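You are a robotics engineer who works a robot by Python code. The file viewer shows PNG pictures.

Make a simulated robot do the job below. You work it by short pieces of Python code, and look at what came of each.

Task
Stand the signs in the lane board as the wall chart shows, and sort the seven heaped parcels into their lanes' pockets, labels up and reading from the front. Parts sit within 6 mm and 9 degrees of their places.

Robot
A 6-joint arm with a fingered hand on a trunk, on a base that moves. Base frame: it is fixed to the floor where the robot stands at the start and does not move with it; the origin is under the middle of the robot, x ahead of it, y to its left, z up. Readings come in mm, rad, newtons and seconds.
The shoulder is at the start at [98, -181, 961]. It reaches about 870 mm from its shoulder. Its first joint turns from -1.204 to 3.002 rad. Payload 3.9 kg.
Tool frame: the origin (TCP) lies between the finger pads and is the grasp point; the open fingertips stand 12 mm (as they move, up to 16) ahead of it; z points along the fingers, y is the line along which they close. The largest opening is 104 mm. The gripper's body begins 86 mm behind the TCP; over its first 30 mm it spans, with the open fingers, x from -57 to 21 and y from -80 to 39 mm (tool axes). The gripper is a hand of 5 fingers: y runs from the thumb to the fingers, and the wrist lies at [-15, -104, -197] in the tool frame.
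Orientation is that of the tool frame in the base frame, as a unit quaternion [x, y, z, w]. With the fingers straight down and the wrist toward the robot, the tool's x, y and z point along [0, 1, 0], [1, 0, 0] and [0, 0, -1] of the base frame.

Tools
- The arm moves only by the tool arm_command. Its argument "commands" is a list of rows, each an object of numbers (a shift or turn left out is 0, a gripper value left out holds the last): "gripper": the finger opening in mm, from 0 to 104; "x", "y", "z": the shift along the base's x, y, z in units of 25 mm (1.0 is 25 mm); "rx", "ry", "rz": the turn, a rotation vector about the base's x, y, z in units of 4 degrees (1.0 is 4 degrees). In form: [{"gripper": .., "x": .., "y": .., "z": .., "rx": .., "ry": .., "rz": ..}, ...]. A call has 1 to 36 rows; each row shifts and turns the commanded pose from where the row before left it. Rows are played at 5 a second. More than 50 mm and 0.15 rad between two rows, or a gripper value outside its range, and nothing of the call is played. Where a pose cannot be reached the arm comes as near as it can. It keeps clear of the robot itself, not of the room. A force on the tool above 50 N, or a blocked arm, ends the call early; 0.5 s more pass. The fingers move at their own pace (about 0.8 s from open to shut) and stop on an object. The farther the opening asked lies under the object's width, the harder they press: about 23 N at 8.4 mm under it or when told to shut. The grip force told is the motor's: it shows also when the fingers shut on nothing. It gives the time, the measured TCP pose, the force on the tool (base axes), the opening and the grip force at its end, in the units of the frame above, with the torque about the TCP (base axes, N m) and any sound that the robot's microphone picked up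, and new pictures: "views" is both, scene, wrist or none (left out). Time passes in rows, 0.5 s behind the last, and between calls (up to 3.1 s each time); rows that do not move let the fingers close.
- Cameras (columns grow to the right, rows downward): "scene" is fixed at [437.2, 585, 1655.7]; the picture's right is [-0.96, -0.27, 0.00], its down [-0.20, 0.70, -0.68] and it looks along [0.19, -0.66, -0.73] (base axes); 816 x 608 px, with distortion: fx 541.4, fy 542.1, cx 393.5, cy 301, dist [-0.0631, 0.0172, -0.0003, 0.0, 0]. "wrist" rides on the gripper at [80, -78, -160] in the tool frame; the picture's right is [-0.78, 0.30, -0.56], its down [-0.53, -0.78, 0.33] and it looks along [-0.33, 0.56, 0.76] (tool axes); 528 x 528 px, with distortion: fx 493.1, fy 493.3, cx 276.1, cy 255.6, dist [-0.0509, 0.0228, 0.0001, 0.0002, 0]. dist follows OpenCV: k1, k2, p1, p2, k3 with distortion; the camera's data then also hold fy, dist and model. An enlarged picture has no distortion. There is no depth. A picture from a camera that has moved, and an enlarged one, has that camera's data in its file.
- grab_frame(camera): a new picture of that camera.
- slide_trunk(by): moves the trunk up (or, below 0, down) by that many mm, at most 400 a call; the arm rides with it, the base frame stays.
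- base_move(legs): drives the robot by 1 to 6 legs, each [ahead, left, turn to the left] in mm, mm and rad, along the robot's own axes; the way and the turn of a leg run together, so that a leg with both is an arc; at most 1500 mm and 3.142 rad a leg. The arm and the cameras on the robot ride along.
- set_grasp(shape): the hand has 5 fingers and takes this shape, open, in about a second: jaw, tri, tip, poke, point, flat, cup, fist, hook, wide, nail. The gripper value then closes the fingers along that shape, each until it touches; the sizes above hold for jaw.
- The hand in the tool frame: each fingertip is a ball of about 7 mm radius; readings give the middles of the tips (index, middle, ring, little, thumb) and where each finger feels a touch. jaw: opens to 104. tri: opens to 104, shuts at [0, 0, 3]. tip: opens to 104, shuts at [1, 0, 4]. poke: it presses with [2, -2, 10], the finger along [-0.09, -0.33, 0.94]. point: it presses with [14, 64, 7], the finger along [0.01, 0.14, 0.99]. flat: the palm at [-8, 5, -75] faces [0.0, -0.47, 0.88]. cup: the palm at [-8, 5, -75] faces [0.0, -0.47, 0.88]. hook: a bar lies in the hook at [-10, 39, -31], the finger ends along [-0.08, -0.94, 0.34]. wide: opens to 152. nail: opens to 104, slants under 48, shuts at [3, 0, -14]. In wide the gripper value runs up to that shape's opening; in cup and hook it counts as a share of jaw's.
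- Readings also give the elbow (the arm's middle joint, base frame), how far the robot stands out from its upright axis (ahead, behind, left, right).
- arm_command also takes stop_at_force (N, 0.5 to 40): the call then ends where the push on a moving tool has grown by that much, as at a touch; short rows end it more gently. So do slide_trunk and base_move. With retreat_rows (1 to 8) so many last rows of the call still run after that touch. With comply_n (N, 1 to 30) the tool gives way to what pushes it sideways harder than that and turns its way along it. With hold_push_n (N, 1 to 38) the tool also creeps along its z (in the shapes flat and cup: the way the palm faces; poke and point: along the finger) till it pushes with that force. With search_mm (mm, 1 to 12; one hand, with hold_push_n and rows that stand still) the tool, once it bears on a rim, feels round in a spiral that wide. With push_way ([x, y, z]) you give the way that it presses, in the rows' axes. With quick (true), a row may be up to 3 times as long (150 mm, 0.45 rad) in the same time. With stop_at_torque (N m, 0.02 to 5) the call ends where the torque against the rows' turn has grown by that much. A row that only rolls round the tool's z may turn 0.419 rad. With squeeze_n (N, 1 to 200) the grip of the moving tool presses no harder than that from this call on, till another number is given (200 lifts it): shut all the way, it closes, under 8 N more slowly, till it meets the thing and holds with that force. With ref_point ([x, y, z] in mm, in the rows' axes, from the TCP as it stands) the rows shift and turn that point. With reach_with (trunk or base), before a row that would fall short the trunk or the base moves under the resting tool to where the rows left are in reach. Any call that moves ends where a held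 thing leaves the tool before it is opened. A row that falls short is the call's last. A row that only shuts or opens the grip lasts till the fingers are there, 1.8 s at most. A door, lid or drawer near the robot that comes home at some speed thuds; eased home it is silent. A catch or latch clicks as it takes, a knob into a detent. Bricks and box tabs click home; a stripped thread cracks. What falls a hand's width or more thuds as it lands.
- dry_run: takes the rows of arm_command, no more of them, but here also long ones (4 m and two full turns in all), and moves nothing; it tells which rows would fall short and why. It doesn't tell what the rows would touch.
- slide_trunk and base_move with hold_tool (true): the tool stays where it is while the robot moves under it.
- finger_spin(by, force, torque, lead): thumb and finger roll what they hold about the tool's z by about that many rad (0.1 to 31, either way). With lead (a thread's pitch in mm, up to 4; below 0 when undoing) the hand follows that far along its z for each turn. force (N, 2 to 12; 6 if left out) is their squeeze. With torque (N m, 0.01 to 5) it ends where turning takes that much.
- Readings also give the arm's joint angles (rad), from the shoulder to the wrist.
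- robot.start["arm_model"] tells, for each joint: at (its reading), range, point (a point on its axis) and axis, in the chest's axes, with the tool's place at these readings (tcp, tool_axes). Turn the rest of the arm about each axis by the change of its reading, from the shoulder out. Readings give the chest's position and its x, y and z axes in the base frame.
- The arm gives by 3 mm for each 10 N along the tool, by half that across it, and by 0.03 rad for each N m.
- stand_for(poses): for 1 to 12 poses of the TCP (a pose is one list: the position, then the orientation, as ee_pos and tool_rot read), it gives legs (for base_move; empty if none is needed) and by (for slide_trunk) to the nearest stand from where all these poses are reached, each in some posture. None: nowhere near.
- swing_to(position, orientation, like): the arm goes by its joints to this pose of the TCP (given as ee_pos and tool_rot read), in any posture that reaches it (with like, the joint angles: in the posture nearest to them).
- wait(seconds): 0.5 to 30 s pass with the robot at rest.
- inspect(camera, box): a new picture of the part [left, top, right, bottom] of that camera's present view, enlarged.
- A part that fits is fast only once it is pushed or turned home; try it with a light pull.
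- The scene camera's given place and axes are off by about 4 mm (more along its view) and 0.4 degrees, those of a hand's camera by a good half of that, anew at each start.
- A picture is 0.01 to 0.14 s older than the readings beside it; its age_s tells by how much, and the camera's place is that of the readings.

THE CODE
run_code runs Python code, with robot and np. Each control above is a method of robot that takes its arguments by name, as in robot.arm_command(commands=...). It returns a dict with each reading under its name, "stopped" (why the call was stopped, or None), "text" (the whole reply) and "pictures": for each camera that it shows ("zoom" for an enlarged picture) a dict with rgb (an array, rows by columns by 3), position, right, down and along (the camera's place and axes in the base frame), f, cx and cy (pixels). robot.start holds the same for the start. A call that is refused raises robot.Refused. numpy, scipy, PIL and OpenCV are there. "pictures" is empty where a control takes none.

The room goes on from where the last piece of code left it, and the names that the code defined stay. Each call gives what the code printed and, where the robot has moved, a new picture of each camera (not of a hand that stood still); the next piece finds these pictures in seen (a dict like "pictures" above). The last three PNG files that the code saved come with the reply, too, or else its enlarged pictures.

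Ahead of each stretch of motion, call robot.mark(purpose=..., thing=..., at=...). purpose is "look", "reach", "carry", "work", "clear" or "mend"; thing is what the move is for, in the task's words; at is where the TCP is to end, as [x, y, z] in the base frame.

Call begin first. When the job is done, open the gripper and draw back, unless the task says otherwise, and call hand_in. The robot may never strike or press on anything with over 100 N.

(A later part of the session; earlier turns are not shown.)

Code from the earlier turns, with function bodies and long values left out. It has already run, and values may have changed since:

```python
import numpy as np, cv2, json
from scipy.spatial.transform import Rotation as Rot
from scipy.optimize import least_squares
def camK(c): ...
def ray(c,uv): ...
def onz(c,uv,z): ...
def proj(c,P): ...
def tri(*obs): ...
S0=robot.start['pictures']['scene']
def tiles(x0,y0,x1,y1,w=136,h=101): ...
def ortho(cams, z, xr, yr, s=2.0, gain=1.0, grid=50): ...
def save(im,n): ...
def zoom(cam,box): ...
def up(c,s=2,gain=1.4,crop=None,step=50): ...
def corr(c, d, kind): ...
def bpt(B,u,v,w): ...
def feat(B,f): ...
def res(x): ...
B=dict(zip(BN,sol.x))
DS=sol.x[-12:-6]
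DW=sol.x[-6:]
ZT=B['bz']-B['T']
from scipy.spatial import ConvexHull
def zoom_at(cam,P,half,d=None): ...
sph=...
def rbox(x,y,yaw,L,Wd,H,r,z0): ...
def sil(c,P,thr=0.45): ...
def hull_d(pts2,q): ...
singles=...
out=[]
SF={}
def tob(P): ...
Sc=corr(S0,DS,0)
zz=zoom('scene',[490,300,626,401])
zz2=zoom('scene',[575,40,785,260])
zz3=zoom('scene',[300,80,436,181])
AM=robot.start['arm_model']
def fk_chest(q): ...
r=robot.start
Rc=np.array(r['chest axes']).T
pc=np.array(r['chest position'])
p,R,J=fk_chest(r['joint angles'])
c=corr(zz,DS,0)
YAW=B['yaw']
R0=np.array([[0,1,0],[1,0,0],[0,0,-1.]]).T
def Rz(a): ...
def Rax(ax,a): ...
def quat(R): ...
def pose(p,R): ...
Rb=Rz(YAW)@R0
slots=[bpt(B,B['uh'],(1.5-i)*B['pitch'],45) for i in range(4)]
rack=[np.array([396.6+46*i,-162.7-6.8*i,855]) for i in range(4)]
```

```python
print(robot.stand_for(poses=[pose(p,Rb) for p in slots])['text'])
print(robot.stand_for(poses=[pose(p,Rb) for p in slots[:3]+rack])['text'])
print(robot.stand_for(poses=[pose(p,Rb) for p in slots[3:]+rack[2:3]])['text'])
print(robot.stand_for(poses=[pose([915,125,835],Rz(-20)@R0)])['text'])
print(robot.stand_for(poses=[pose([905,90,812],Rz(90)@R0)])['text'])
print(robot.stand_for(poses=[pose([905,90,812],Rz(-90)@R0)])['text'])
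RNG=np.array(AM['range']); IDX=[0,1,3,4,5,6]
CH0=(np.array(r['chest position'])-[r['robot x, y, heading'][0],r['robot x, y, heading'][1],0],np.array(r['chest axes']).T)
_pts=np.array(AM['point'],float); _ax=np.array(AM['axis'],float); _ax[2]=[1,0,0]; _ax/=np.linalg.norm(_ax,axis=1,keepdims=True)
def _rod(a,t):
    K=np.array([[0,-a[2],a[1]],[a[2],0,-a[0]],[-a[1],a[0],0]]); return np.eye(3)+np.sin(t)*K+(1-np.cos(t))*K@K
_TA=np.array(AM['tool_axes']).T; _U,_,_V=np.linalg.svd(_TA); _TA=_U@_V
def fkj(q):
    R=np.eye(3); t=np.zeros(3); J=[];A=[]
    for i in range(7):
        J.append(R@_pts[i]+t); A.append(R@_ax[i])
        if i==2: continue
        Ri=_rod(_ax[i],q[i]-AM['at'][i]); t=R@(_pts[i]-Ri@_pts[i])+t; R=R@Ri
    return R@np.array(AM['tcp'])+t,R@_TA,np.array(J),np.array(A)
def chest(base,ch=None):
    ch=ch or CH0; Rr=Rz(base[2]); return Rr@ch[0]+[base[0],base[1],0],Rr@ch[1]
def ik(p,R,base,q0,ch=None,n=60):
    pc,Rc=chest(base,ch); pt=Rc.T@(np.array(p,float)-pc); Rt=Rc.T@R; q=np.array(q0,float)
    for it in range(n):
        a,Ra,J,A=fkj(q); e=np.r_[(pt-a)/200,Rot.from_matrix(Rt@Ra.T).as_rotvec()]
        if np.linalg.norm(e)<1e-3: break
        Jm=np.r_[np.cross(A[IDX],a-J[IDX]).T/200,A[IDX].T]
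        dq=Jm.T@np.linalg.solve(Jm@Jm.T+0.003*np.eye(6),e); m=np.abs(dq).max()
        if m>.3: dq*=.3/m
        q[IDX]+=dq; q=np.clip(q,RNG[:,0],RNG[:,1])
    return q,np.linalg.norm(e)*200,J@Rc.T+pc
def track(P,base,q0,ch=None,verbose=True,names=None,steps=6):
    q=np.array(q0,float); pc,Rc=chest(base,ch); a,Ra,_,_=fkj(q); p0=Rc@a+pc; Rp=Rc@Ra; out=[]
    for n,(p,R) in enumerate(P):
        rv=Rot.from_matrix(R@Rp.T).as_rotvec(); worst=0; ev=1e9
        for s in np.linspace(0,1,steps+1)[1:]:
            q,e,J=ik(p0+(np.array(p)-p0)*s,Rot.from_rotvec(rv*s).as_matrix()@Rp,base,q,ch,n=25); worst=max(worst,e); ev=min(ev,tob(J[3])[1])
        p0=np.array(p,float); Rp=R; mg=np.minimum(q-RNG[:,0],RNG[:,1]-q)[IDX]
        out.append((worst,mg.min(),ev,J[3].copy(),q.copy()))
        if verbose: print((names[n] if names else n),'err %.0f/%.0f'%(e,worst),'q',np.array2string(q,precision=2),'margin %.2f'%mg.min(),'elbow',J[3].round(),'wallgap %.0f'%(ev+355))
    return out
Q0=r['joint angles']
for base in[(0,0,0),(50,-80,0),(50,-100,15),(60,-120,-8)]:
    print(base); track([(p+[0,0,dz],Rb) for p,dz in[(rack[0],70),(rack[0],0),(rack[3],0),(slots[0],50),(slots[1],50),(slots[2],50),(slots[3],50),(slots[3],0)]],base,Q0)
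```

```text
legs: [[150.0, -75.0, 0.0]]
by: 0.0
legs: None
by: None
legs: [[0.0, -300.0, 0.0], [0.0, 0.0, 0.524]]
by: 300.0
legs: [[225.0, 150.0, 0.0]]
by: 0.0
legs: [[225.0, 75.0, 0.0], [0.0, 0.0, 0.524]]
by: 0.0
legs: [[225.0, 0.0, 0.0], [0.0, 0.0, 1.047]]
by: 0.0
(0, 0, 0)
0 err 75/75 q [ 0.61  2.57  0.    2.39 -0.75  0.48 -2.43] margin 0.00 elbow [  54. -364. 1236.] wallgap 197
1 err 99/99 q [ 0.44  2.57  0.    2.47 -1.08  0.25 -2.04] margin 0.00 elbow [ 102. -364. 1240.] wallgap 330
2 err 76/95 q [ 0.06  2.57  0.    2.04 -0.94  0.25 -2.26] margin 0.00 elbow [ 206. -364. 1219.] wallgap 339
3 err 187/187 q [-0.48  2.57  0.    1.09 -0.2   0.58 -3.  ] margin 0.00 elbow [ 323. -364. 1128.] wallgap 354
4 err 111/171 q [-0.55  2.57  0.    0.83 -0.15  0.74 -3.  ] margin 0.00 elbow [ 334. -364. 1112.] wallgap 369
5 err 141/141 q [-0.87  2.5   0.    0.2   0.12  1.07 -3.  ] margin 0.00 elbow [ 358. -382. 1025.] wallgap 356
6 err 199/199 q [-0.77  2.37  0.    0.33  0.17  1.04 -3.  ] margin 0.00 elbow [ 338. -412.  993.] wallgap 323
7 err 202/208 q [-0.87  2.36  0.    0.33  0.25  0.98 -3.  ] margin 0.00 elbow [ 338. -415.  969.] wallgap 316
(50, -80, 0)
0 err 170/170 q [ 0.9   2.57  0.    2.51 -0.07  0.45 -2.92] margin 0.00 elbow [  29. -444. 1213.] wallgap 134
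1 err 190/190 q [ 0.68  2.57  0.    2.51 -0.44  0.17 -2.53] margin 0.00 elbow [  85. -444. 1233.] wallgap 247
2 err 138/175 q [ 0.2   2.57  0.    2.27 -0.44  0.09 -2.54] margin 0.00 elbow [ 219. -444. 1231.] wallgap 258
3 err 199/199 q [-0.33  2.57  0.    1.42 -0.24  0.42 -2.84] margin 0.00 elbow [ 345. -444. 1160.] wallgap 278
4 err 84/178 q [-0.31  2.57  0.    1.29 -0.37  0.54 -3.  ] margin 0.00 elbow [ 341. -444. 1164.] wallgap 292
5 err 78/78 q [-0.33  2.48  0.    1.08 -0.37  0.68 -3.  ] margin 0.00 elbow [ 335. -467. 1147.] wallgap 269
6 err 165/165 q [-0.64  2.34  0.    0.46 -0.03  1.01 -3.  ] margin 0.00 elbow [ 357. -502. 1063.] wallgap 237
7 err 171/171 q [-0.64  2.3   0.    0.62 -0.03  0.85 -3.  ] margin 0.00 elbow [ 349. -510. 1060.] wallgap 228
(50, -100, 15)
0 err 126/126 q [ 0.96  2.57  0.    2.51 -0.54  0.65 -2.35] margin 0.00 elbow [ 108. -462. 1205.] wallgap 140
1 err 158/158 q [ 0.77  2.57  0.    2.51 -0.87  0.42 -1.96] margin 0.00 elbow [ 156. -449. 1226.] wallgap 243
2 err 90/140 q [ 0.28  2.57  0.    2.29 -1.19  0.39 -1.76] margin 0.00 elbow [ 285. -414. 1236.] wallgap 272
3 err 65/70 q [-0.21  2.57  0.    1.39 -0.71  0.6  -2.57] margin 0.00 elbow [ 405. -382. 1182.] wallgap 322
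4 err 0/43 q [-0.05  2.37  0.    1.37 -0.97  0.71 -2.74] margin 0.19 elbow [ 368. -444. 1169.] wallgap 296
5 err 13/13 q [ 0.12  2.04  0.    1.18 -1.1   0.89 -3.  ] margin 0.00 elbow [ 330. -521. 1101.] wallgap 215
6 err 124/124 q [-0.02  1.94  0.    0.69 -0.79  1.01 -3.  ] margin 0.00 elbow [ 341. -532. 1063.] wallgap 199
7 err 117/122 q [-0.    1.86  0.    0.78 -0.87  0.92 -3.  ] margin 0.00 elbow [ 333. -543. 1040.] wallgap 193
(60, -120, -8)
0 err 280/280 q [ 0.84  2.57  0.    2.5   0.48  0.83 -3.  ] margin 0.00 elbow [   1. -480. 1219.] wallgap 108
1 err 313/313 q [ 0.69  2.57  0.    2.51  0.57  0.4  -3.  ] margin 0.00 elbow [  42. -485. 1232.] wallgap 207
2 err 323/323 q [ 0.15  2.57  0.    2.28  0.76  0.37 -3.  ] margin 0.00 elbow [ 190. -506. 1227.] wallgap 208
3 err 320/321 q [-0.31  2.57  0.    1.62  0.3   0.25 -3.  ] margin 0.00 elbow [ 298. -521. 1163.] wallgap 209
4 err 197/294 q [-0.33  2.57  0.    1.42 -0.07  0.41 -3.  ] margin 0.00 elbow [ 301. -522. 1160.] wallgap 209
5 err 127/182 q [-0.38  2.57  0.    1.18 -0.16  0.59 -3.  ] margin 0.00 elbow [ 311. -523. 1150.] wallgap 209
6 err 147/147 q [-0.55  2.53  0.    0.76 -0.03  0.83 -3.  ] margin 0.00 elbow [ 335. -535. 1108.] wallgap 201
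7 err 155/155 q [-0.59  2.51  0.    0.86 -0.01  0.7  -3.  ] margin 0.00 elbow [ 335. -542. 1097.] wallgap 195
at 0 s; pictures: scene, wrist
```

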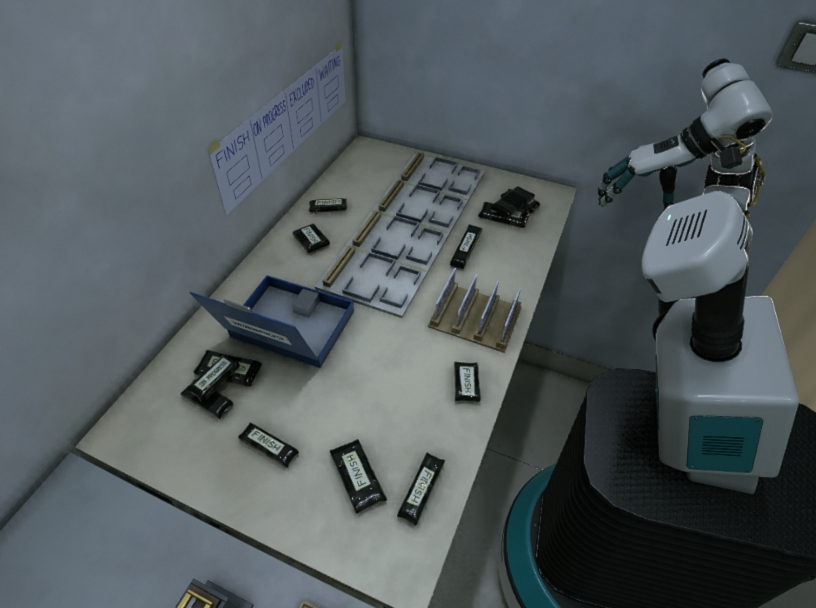

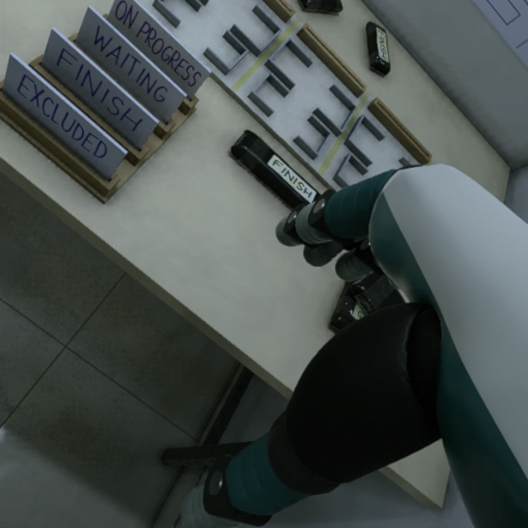

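```python
_Ks=[np.array([[0,-a[2],a[1]],[a[2],0,-a[0]],[-a[1],a[0],0]]) for a in _ax]; _AT=np.array(AM['at']); _TCP=np.array(AM['tcp'],float)
def fkb(q):
    N=len(q); R=np.tile(np.eye(3),(N,1,1)); t=np.zeros((N,3)); J=np.zeros((N,7,3)); A=np.zeros((N,7,3))
    for i in range(7):
        J[:,i]=R@_pts[i]+t; A[:,i]=R@_ax[i]
        if i==2: continue
        d=(q[:,i]-_AT[i])[:,None,None]; Ri=np.eye(3)+np.sin(d)*_Ks[i]+(1-np.cos(d))*(_Ks[i]@_Ks[i])
        t=np.einsum('nij,nj->ni',R,_pts[i]-Ri@_pts[i])+t; R=R@Ri
    return R@_TCP+t,R@_TA,J,A
def ikb(pt,Rt,q,n=60,lim=True):
    q=q.copy()
    for it in range(n):
        a,Ra,J,A=fkb(q); e=np.c_[(pt-a)/200,Rot.from_matrix(Rt@Ra.transpose(0,2,1)).as_rotvec()]
        Jm=np.concatenate([np.cross(A[:,IDX],a[:,None]-J[:,IDX])/200,A[:,IDX]],2).transpose(0,2,1)
        dq=(Jm.transpose(0,2,1)@np.linalg.solve(Jm@Jm.transpose(0,2,1)+0.002*np.eye(6),e[...,None]))[...,0]
        m=np.abs(dq).max(1,keepdims=True); dq*=np.minimum(1,.4/np.maximum(m,1e-9)); q[:,IDX]+=dq
        if lim: q=np.clip(q,RNG[:,0],RNG[:,1])
    return q,np.linalg.norm(e,axis=1)*200,J
rng=np.random.default_rng(0)
def allsol(p,R,base,ch,N=60):
    pc,Rc=chest(base,ch); q=rng.uniform(RNG[:,0],RNG[:,1]+1e-9,(N,7))
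    q,e,J=ikb(np.tile(Rc.T@(np.array(p)-pc),(N,1)),np.tile(Rc.T@R,(N,1,1)),q); o=[]
    for a,b,c in zip(q,e,J):
        if b<1 and all(np.abs(a-x[0]).max()>.1 for x in o): o.append((a,c@Rc.T+pc))
    return o
def chh(dz,pitch=None):
    return (CH0[0]+[0,0,dz],CH0[1] if pitch is None else Rax([0,1,0],np.degrees(pitch)))
for dz in(0,150,300):
  for base in[(0,0,0),(100,-150,10)]:
    print('dz',dz,base)
    for n,p in[('rack0',rack[0]),('rack3',rack[3]),('slot0',slots[0]),('slot3',slots[3])]:
        for q,J in allsol(p,Rb,base,chh(dz)): print('  ',n,np.array2string(q,precision=2),J[3].round())
d=robot.dry_run(commands=[dict(x=(rack[0][0]-217)/25,y=(rack[0][1]+304)/25,z=(rack[0][2]-1050)/25,rz=YAW/4)]); print(d['text'])
```

```text
dz 0 (0, 0, 0)
   slot0 [ 1.59 -0.04  0.    0.98 -0.12 -1.59  0.14] [ 422. -173.  885.]
dz 0 (100, -150, 10)
   slot0 [ 1.31 -0.2   0.    1.62 -0.41 -1.96  0.17] [ 499. -200.  803.]
dz 150 (0, 0, 0)
   rack3 [ 0.72 -0.33  0.    2.16 -0.43 -1.85 -0.1 ] [242. -76. 831.]
   slot0 [ 1.32 -0.04  0.    1.01 -0.12 -1.35  0.16] [ 390. -173.  951.]
dz 150 (100, -150, 10)
   slot0 [ 0.98 -0.2   0.    1.65 -0.4  -1.66  0.23] [ 431. -211.  868.]
dz 300 (0, 0, 0)
   rack3 [ 0.42 -0.26  0.    1.96 -0.31 -1.38  0.03] [152. -99. 944.]
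   slot0 [ 1.22 -0.03  0.    0.69 -0.15 -0.94  0.21] [ 373. -174. 1073.]
dz 300 (100, -150, 10)
   slot0 [ 0.77 -0.17  0.    1.45 -0.38 -1.27  0.34] [ 379. -230.  976.]
   slot3 [ 0.35  0.99  0.    1.42  0.85 -0.87  0.25] [ 309. -582. 1081.]
   slot3 [-0.84  2.17  0.    1.38  2.49  0.13 -0.03] [ 459. -551. 1305.]
   slot3 [-0.89  2.2   0.    1.1  -2.5  -0.18 -1.27] [ 467. -544. 1298.]
   slot3 [ 0.42  1.09  0.    1.03 -1.88  0.76  2.91] [ 321. -596. 1110.]
would fall short: row 1 (row 1: joint 2, 3 at its end (1 is at the shoulder); short by 71.0 mm and 0.035 rad; no clear posture reaches the last pose from here; it does with the base 0.0 mm ahead and 100.0 to the left; it does with the tool turned by [0.419, 0.314, 0.0] rad about the base axes; with reach_with the robot looks for a place from which the rows are in reach)
fingertips at the last pose, as now bent (base frame): [[455.0, -164.0, 854.0], [453.0, -181.0, 853.0], [451.0, -198.0, 857.0], [447.0, -212.0, 876.0], [338.0, -153.0, 855.0]]
at 0 s; pictures: scene, wrist
```

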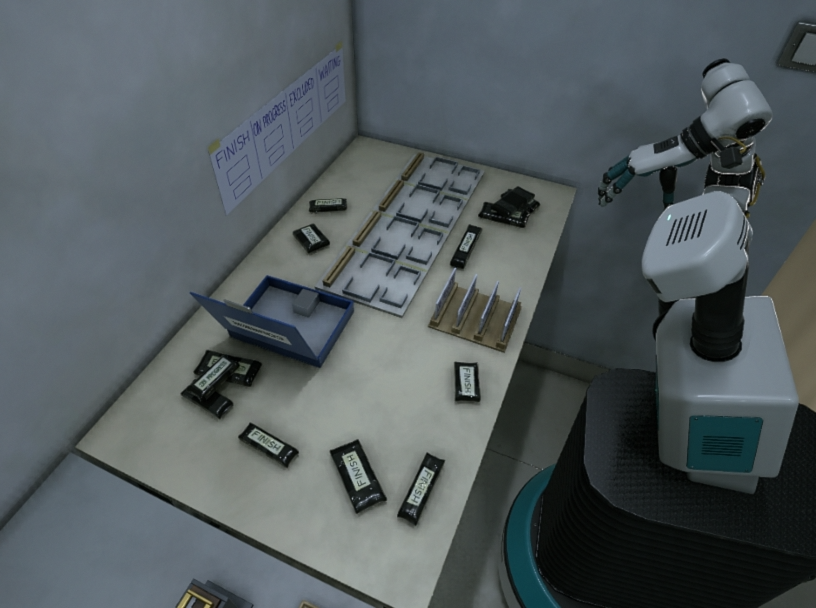

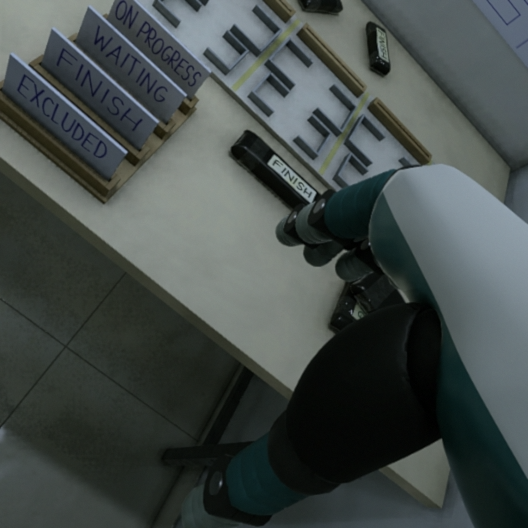

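```python
za=zoom('scene',[480,340,816,608]); save(up(za,2,2.0),'a.png')
zl=zoom('scene',[180,250,370,390]); c=corr(zl,DS,0)
for n,uv in {'box fr bottom':(605,505),'box bl bottom':(218,374),'box front-right bottom':(747,268)}.items():
    P=onz(c,uv,ZT); print(n,P,tob(P))
# lid top corners: lie in the planes of the box's front and back side
for n,uv,ref in[('lid front top',(497,329),(605,505)),('lid back top',(45,184),(218,374)),('box top',(603,459),(605,505))]:
    u0=tob(onz(c,ref,ZT))[0]
    zs_=np.arange(800,1100,1.); U=np.array([tob(onz(c,uv,z)) for z in zs_]); i=np.abs(U[:,0]-u0).argmin(); print(n,zs_[i],U[i],onz(c,uv,zs_[i]))
zw3=zoom('wrist',[0,250,278,528]); save(up(zw3,1,2.2),'b.png')
```

```text
box fr bottom [731.2  35.  802.2] [-10.  468.1  -7.9]
box bl bottom [935.1  12.7 802.2] [195.  475.8  -7.9]
box front-right bottom [ 714.1 -118.4  802.2] [ -4.5 313.8  -7.9]
lid front top 980.0 [-10.  517.6 169.9] [738.3  84.  980. ]
lid back top 982.0 [194.9 526.8 171.9] [942.4  63.2 982. ]
box top 832.0 [-10.1 464.1  21.9] [730.5  31.1 832. ]
at 0 s; pictures: a.png, b.png
```

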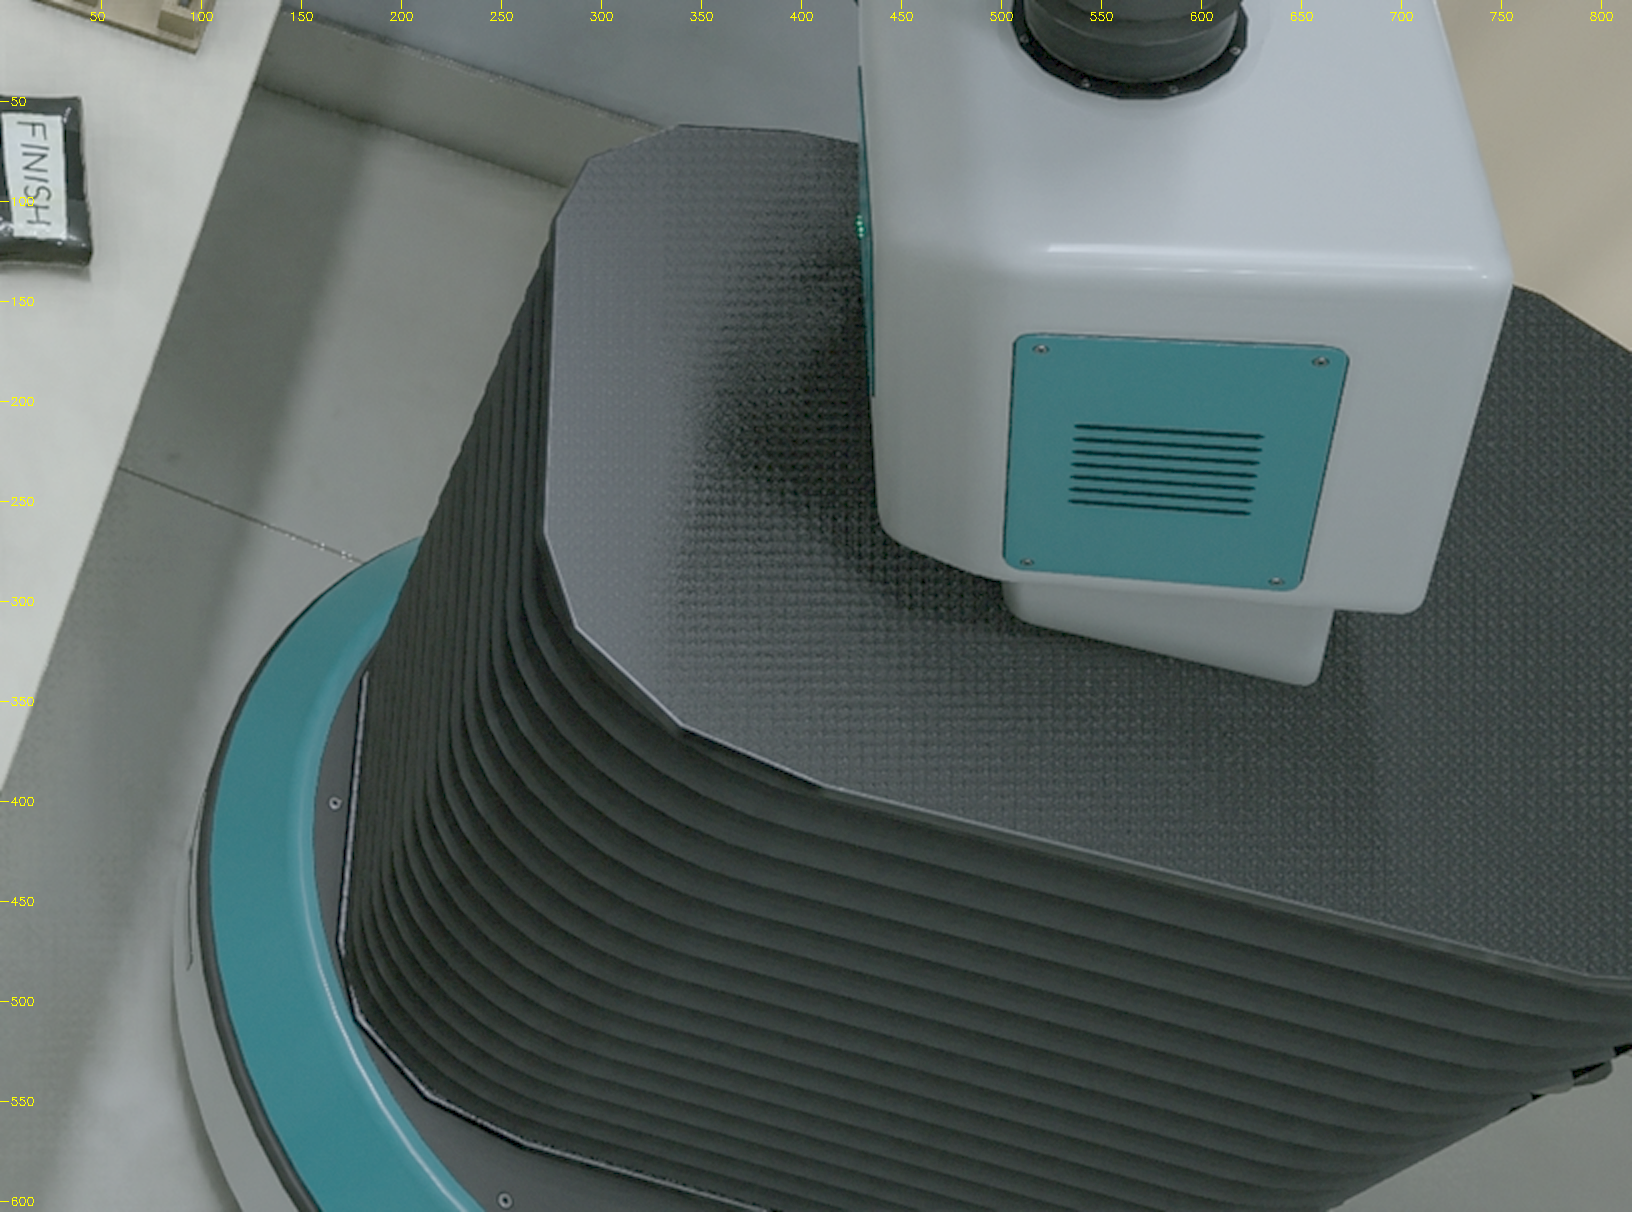

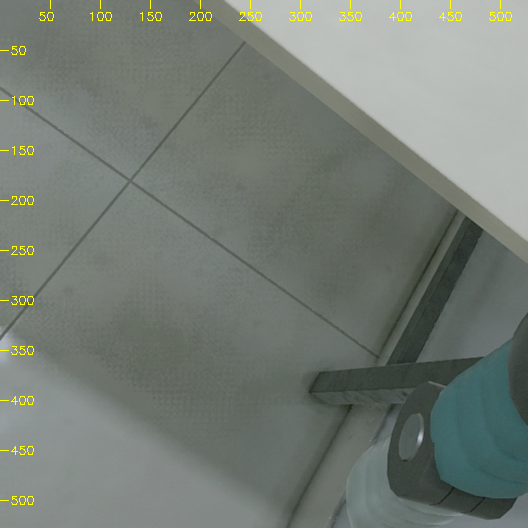

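```python
c=corr(za,DS,0)
for z in (700,750,780,800):
    print(z,onz(c,[(277,110),(271,267),(293,79),(288,313),(338,62),(340,363),(398,65),(410,392)],z)[:,:2].round().tolist())
for z in (200,250,300): print(z,onz(c,[(182,338),(169,470),(178,508),(214,548),(262,571),(100,420)],z)[:,:2].round().tolist())
c=corr(zw3,DW,0); print(tob(onz(c,[(310,390),(318,372),(318,402),(380,355)],0)))
print(tob([0,0,0]))
```

```text
700 [[208.0, -124.0], [208.0, 44.0], [194.0, -166.0], [193.0, 83.0], [151.0, -199.0], [151.0, 116.0], [93.0, -211.0], [96.0, 125.0]]
750 [[220.0, -87.0], [220.0, 73.0], [207.0, -126.0], [206.0, 110.0], [166.0, -158.0], [166.0, 140.0], [111.0, -169.0], [114.0, 149.0]]
780 [[227.0, -64.0], [228.0, 90.0], [214.0, -103.0], [213.0, 125.0], [175.0, -133.0], [175.0, 155.0], [121.0, -144.0], [124.0, 164.0]]
800 [[232.0, -50.0], [232.0, 101.0], [219.0, -87.0], [219.0, 136.0], [181.0, -117.0], [181.0, 165.0], [129.0, -128.0], [131.0, 174.0]]
200 [[196.0, -110.0], [197.0, 55.0], [184.0, 95.0], [140.0, 126.0], [87.0, 136.0], [284.0, 19.0]]
250 [[204.0, -86.0], [206.0, 74.0], [192.0, 112.0], [151.0, 142.0], [99.0, 151.0], [289.0, 39.0]]
300 [[212.0, -62.0], [214.0, 92.0], [201.0, 129.0], [161.0, 158.0], [111.0, 167.0], [294.0, 58.0]]
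[[-304.2 -278.8 -810.1]
 [-281.  -275.8 -810.1]
 [-310.6 -296.3 -810.1]
 [-218.5 -340.  -810.1]]
[-728.2  326.6 -810.1]
at 0 s; pictures: none, as the robot has not moved
```

```python
def bb(u,v,h):
    p=bpt(B,u,v,0); return (p[0],p[1],h+YAW)
def segpts(a,b,n): return a[:,None]+(b-a)[:,None]*np.linspace(0,1,n)[None,:,None]
def clearance(Jw,p,R,base,ch,top):
    # Jw (N,7,3) world; returns own-body and room clearances
    N=len(Jw); tl=lambda v: p+R@np.array(v,float)
    P=np.concatenate([segpts(Jw[:,1],Jw[:,3],4)[:,2:],segpts(Jw[:,3],Jw[:,5],5)[:,1:],Jw[:,6:7],tl([-10,-30,-110])[:,None],tl([80,-78,-160])[:,None]],1)
    rad=np.array([60,80,60,55,55,60,45,45,28])
    Q=(P-[base[0],base[1],0])@Rz(base[2])
    dx=np.abs(Q[...,0]+20)-(242-110); dy=np.abs(Q[...,1])-50
    dxy=np.hypot(np.maximum(dx,0),np.maximum(dy,0))-110; dz=Q[...,2]-top
    col=np.where((dxy>0)&(dz>0),np.hypot(dxy,dz),np.maximum(dxy,dz))-rad
    pc,Rc=chest(base,ch); C=(P-pc)@Rc; d=np.abs(C-[0,0,80])-[105,110,280]
    che=np.linalg.norm(np.maximum(d,0),axis=2)-rad
    U=tob(P); wall=np.minimum(U[...,1]+355,310-U[...,0])-rad
    du=-351-U[...,0]; dzt=P[...,2]-(ZT+25); tab=np.where((du>0)&(dzt>0),np.hypot(du,dzt),np.maximum(du,dzt))-rad
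    # lid as a slanted plate
    a=np.array([466,22.]); b=np.array([524,172.]); t=np.clip((U[...,1:]-a)@(b-a)/((b-a)@(b-a)),0,1)
    dl=np.linalg.norm(U[...,1:]-(a+t[...,None]*(b-a)),axis=-1); lid=np.hypot(dl,np.maximum(np.abs(U[...,0]-92)-103,0))-rad
    return np.minimum(col[:,1:].min(1),che[:,1:].min(1)),np.minimum(np.minimum(wall,tab),lid).min(1)
SEEDS={'dn':np.array([[0.7,0.2,0,1.5,0,-1.2,0.3],[0.4,0.9,0,1.5,0.8,-0.9,0.3]]),'up':np.array([[0,2.2,0,1.4,-1,0.8,-2.6],[0,2.2,0,1.4,2.2,-0.8,0.4]])}
def evalp(P,base,ch,top,seeds):
    pc,Rc=chest(base,ch); k=len(seeds); p=np.repeat(np.array([a for a,b in P],float),k,0); R=np.repeat(np.array([b for a,b in P]),k,0)
    q,e,J=ikb((p-pc)@Rc,Rc.T@R,np.tile(seeds,(len(P),1)),n=35); Jw=J@Rc.T+pc
    s,rm=clearance(Jw,p,R,base,ch,top); mg=np.minimum(q-RNG[:,0],RNG[:,1]-q); mg[:,3]=np.minimum(mg[:,3],q[:,3]-0.25); mg=mg[:,IDX].min(1)
    sc=np.where(e<1.5,np.minimum(np.minimum(s,rm-15),mg*200),-e-20).reshape(-1,k); i=sc.argmax(1)+np.arange(len(P))*k
    return sc.max(1),q[i],s[i],rm[i]
Psig=[(p+[0,0,dz],Rb) for p in rack+slots for dz in(0,55)]
def hyp(dz,unbow):
    if not unbow: return chh(dz),760+dz
    pit=0.345*max(0,1-dz/364); return (np.array([182*np.sin(pit),-6,973+dz]),Rax([0,1,0],np.degrees(pit))),760+dz-10
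import itertools,time
t0=time.time()
for dz,ub,fam in[(0,0,'up'),(0,0,'dn'),(120,0,'dn'),(120,1,'dn'),(220,0,'dn'),(220,1,'dn'),(330,0,'dn'),(330,1,'dn'),(120,1,'up')]:
    ch,top=hyp(dz,ub); L=[]
    for u,v,h in itertools.product((-620,-680,-740),(150,250,350,450,550),(-20,0,20,40)):
        sc=evalp(Psig,bb(u,v,h),ch,top,SEEDS[fam])[0].reshape(-1,2).min(1); L.append(((sc>5).sum(),(u,v,h),sc.round()))
    L.sort(key=lambda a:-a[0]); print(dz,ub,fam)
    for l in L[:3]: print('   ',l)
print(time.time()-t0)
```

```text
0 0 up
    (np.int64(4), (-620, 350, 20), array([-130.,  -95.,  -57.,    9.,   11.,   78.,  -24.,   21.]))
    (np.int64(4), (-680, 350, 20), array([ -85.,  -42.,   17.,   47.,    0.,   34.,   67., -109.]))
    (np.int64(3), (-620, 450, 20), array([-244., -115.,  -89.,  -95.,   59.,   28.,   78., -126.]))
0 0 dn
    (np.int64(2), (-620, 350, 20), array([-270., -232., -189., -149.,  -67.,   78.,  -24.,   21.]))
    (np.int64(2), (-620, 450, 20), array([-251., -200., -156., -115., -115.,   28.,   78., -121.]))
    (np.int64(2), (-620, 550, 20), array([-267., -221., -186., -165.,   78.,   39.,  -75., -181.]))
120 0 dn
    (np.int64(3), (-680, 550, 0), array([-136.,  -74.,  -58.,   29.,    6.,   52., -105., -231.]))
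    (np.int64(3), (-740, 250, 0), array([-194., -190., -565., -266.,   17.,   61.,   43.,  -65.]))
    (np.int64(3), (-740, 550, 0), array([ -69.,  -42.,   29.,    9.,   26.,  -71., -156., -271.]))
120 1 dn
    (np.int64(4), (-740, 150, 20), array([-237., -396., -190., -101.,   55.,   10.,   12.,   49.]))
    (np.int64(3), (-680, 150, 0), array([-538., -450., -404., -386., -101.,   22.,   11.,   44.]))
    (np.int64(3), (-680, 250, 0), array([-223., -194., -189., -561.,    7.,   10.,   27.,  -27.]))
220 0 dn
    (np.int64(4), (-680, 150, 20), array([-342., -237., -230., -288.,   37.,    7.,   22.,   49.]))
    (np.int64(4), (-680, 250, 20), array([-240., -198., -140.,  -43.,   12.,   12.,   59.,   49.]))
    (np.int64(4), (-740, 150, 20), array([-240., -371., -222., -117.,   63.,   53.,   59.,   49.]))
220 1 dn
    (np.int64(4), (-680, 150, 20), array([-244., -236., -441., -187.,   51.,   38.,   43.,   49.]))
    (np.int64(4), (-680, 250, 20), array([-185., -354.,  -92., -164.,   44.,   37.,   70.,   49.]))
    (np.int64(4), (-740, 250, 40), array([-80., -55.,   0.,  25.,  55.,  78.,  78., -76.]))
330 0 dn
    (np.int64(6), (-740, 250, 40), array([ -58.,    7.,   24.,   46.,   78.,   78.,   78., -148.]))
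    (np.int64(4), (-680, 150, 20), array([-259., -386., -385., -177.,   44.,   62.,   78.,   49.]))
    (np.int64(4), (-680, 550, 0), array([ -56.,   30.,   51.,   78.,   78.,  -60., -149., -266.]))
330 1 dn
    (np.int64(4), (-620, 550, 0), array([ -50.,   43.,   54.,   77.,   78.,  -61., -149., -268.]))
    (np.int64(4), (-680, 150, 40), array([-187.,  -64., -152.,  -96.,   70.,   78.,   78.,   49.]))
    (np.int64(4), (-680, 250, 40), array([-139.,  -84.,  -19.,   26.,   78.,   78.,   78.,  -85.]))
120 1 up
    (np.int64(4), (-740, 150, 40), array([-192., -135.,  -68.,   10.,    9.,   78.,   78.,  -27.]))
    (np.int64(3), (-620, 250, 20), array([-273., -228., -207., -164., -107.,   44.,   78.,   49.]))
    (np.int64(3), (-620, 350, 20), array([-164., -129.,  -86.,  -22.,   14.,   78.,   78., -109.]))
24.018598556518555
at 0 s; pictures: none, as the robot has not moved
```

```python
for dz,ub in[(260,0),(260,1),(310,0),(310,1),(355,0),(355,1)]:
    ch,top=hyp(dz,ub); L=[]
    for u,v,h in itertools.product((-700,-730,-760,-790,-820),(120,160,200,240,280,320,400,480),(10,25,35,45,55,65)):
        sc=evalp(Psig,bb(u,v,h),ch,top,SEEDS['dn'])[0].reshape(-1,2).min(1); L.append(((sc>8).sum()+np.sort(sc)[1]/1000,(u,v,h),sc.round()))
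    L.sort(key=lambda a:-a[0]); print(dz,ub)
    for l in L[:3]: print('   ',l)
```

```text
260 0
    (np.float64(5.970096153614846), (-820, 160, 45), array([ -30.,   26.,   39.,   54.,   72.,   78.,   15., -147.]))
    (np.float64(4.945721511348747), (-790, 200, 45), array([ -54.,  -26.,   16.,   43.,   78.,   78.,   78., -117.]))
    (np.float64(4.944656466246731), (-820, 200, 45), array([ -37.,    9.,   33.,   64.,   78.,   78.,  -55., -188.]))
260 1
    (np.float64(5.980662939921963), (-790, 120, 55), array([-19.,  22.,  36.,  55.,  78.,  78.,  78., -85.]))
    (np.float64(5.93542816744635), (-760, 200, 45), array([ -65.,   11.,   37.,   54.,   78.,   78.,   78., -106.]))
    (np.float64(4.9683977758984), (-790, 200, 45), array([ -14.,   29.,   49.,   64.,   68.,   78.,  -32., -173.]))
310 0
    (np.float64(5.988462656038574), (-790, 200, 45), array([ -12.,   20.,   41.,   66.,   78.,   78.,   20., -177.]))
    (np.float64(5.9717221324583925), (-820, 120, 55), array([  23.,   39.,   60.,   78.,   42.,   78.,  -28., -162.]))
    (np.float64(5.936506032028385), (-760, 200, 45), array([ -63.,   10.,   27.,   49.,   78.,   78.,   78., -120.]))
310 1
    (np.float64(5.976179137490347), (-760, 160, 55), array([ -24.,   35.,   52.,   75.,   78.,   78.,   78., -116.]))
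    (np.float64(5.9533134545934505), (-730, 240, 45), array([ -47.,   16.,   34.,   57.,   78.,   78.,   78., -145.]))
    (np.float64(4.967626776079871), (-790, 120, 55), array([ -27.,   30.,   68.,   78.,  -32.,   78.,   18., -131.]))
355 0
    (np.float64(5.9791189011909625), (-760, 160, 55), array([ -21.,   28.,   43.,   63.,   78.,   78.,   45., -133.]))
    (np.float64(5.9763885337529565), (-790, 120, 55), array([ -24.,   37.,   69.,   78.,   78.,   78.,   66., -147.]))
    (np.float64(5.964952228857255), (-790, 160, 55), array([  24.,   37.,   55.,   78.,   78.,   78.,  -35., -173.]))
355 1
    (np.float64(7.008315048914149), (-760, 120, 65), array([  8.,  57.,  73.,  78.,  74.,  78.,  14., -92.]))
    (np.float64(5.971853861096766), (-730, 200, 55), array([ -28.,   38.,   55.,   75.,   78.,   78.,   78., -150.]))
    (np.float64(5.970026925724807), (-700, 280, 45), array([ -30.,   26.,   42.,   62.,   78.,   78.,   70., -161.]))
at 0 s; pictures: none, as the robot has not moved
```

```python
LOG=[]
def show(r,full=False):
    global ST
    ST=r; LOG.append({k:v for k,v in r.items() if k!='pictures'})
    if full: print(r['text']); return r
    print('t',r['t'],'stop',r['stopped'],'| p',r['ee_pos'],'F',r['wrist_force'],'w',r['width'],'ff',r['finger_force'],'q',np.array2string(np.array(r['joint angles']),precision=2))
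    known=('t:','ee_pos','tool_rot','wrist_force','moment','width','finger_force','shape','fingertips','joint angles','elbow','trunk travel','robot x','stands out','chest')
    for l in r['text'].split('\n'):
        if not l.startswith(known): print('   ',l)
    return r
robot.mark(purpose='reach',thing='signs in the rack',at=[200,-304,1360])
r=show(robot.slide_trunk(by=310),True)
```

```text
t: 4.4
ee_pos: [214.4, -305.6, 1359.6]
tool_rot: [0.707, 0.707, 0.0, 0.001]
wrist_force: [-0.1, 0.0, 0.3]
moment: [0.05, 0.02, -0.01]
width: 103.6
finger_force: 0.0
shape: jaw
fingertips: [[6.0, 58.7, 2.2], [-11.2, 59.6, 4.3], [-27.7, 58.6, 0.1], [-43.4, 58.1, -18.5], [0.4, -59.3, 1.9]]
joint angles: [0.986, 1.847, 0.0, 2.142, -1.168, 1.709, -2.594]
elbow: [-44.2, -499.1, 1374.8]
trunk travel left (down, up): [-403.0, 54.0]
robot x, y, heading: [-0.9, 2.7, -0.002]
stands out: [291.0, 284.0, 284.0, 580.0]
chest position: [-28.7, -4.2, 1299.1]
chest axes: [[1.0, 0.0001, -0.0081], [0.0, 1.0, 0.0036], [0.0081, -0.0036, 1.0]]
at 4 s; pictures: scene, wrist
```

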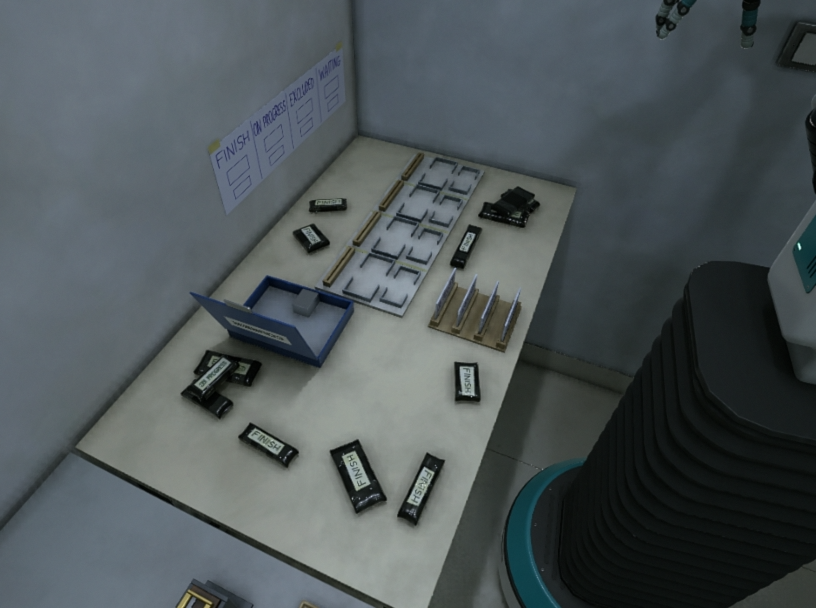

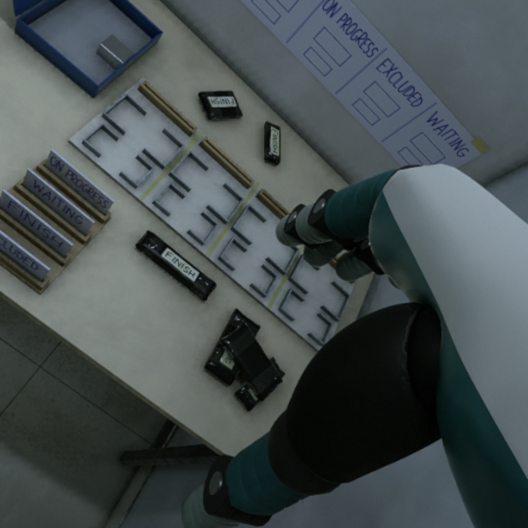

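```python
zA=zoom('wrist',[180,290,310,420]); save(up(zA,2,2.0,step=0),'a.png')
zbx=zoom('wrist',[0,0,300,300]); save(up(zbx,2,1.6,step=0),'b.png')
za=zoom('scene',[480,240,816,608]); save(up(za,2,2.0),'c.png')
W1=seen['wrist']; W1r=ST
zW1=[zbx,zoom('wrist',[130,130,370,370])]
```

```text
at 4 s; pictures: a.png, b.png, c.png
```

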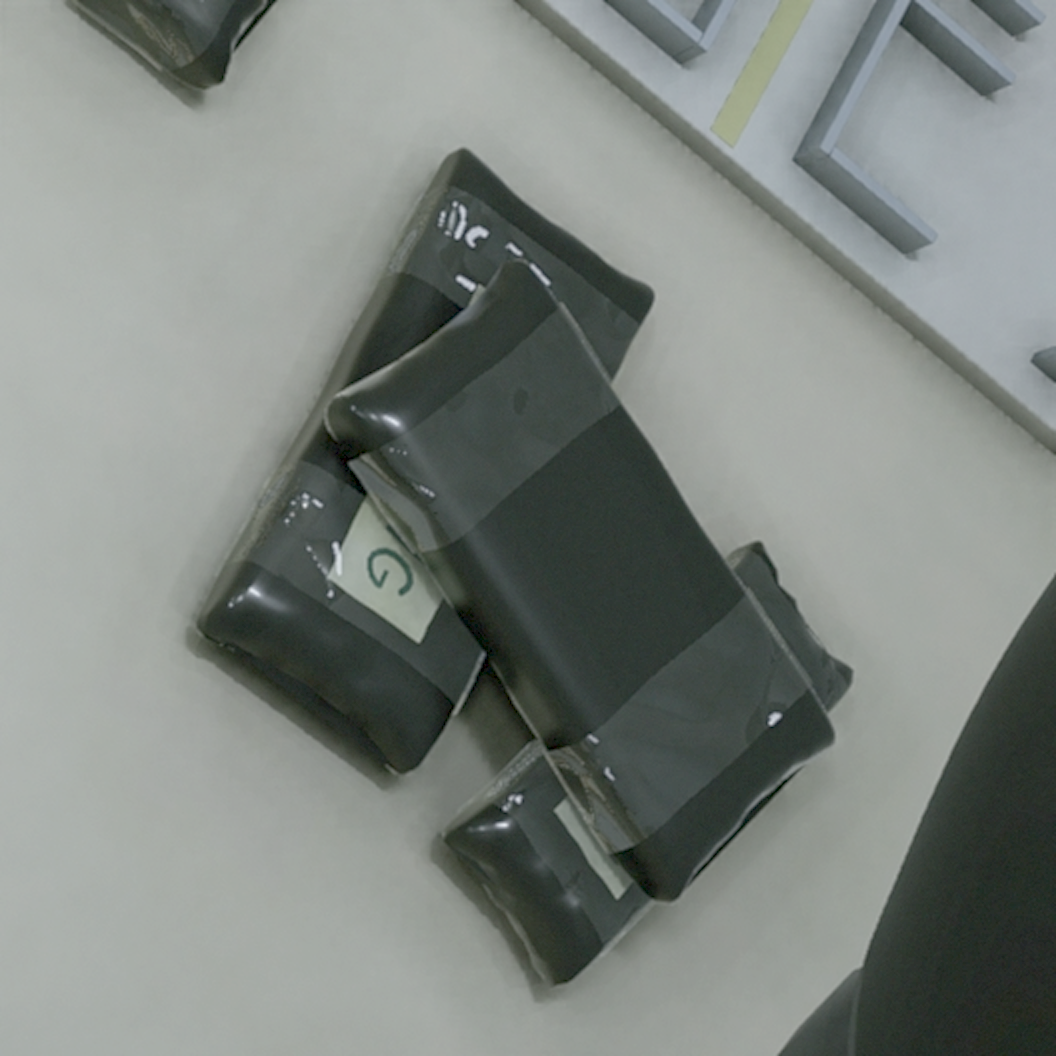

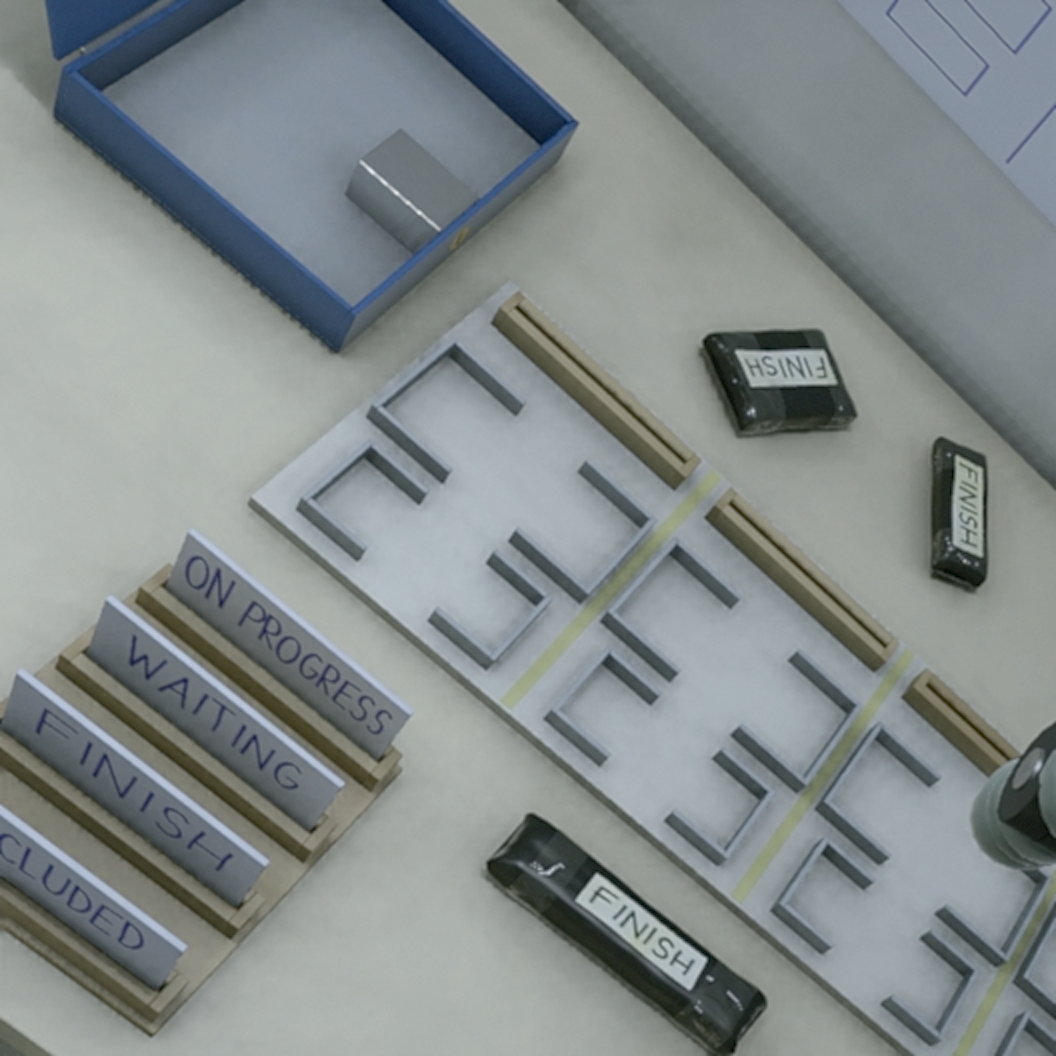

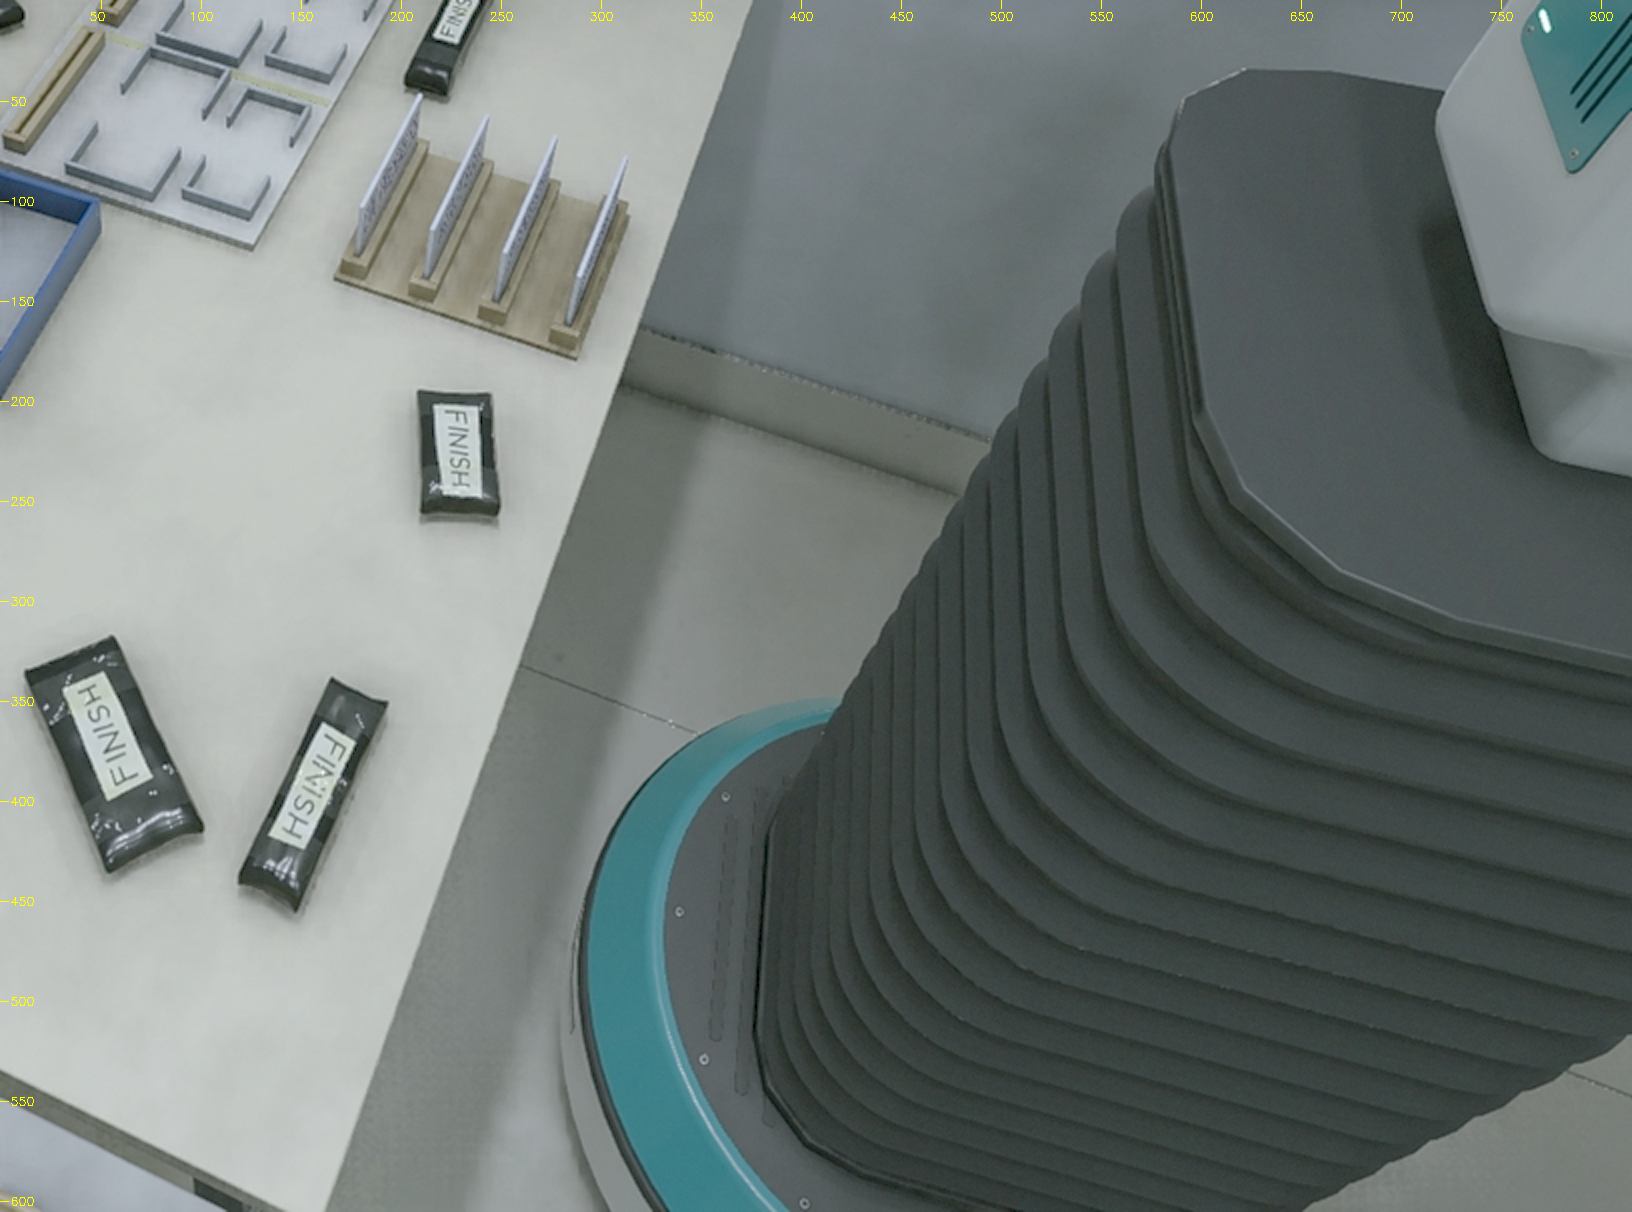

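```python
c=corr(za,DS,0)
for z in (1000,1040,1080):
    print(z,onz(c,[(583,80),(600,205),(591,50),(620,245),(622,35),(668,285),(665,37),(729,310)],z)[:,:2].round().tolist())
for z in (200,230): print(z,onz(c,[(383,420),(377,520),(382,548),(403,575),(432,588)],z)[:,:2].round().tolist())
def curch(r):
    x,y,h=r['robot x, y, heading']; Rr=Rz(np.degrees(h)); return Rr.T@(np.array(r['chest position'])-[x,y,0]),Rr.T@np.array(r['chest axes']).T
def curbase(r): x,y,h=r['robot x, y, heading']; return (x,y,np.degrees(h))
CH1=curch(ST); print(CH1)
p,R,J,_=fkj(np.array(ST['joint angles'])); pc,Rc=chest(curbase(ST),CH1); print(Rc@p+pc,ST['ee_pos'])
```

```text
1000 [[118.0, -156.0], [118.0, 13.0], [105.0, -208.0], [105.0, 55.0], [69.0, -243.0], [70.0, 88.0], [22.0, -252.0], [24.0, 100.0]]
1040 [[137.0, -111.0], [137.0, 48.0], [125.0, -159.0], [125.0, 88.0], [91.0, -192.0], [92.0, 118.0], [48.0, -201.0], [49.0, 130.0]]
1080 [[157.0, -65.0], [157.0, 83.0], [145.0, -110.0], [146.0, 120.0], [114.0, -141.0], [115.0, 149.0], [73.0, -150.0], [74.0, 160.0]]
200 [[139.0, -106.0], [139.0, 61.0], [129.0, 101.0], [96.0, 131.0], [52.0, 138.0]]
230 [[145.0, -91.0], [145.0, 72.0], [135.0, 111.0], [103.0, 141.0], [60.0, 147.0]]
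(array([ -27.8,   -7. , 1299.1]), array([[ 1., -0.,  0.],
       [ 0.,  1., -0.],
       [-0.,  0.,  1.]]))
[ 212.9 -301.1 1361.5] [214.4, -305.6, 1359.6]
at 4 s; pictures: none, as the robot has not moved
```

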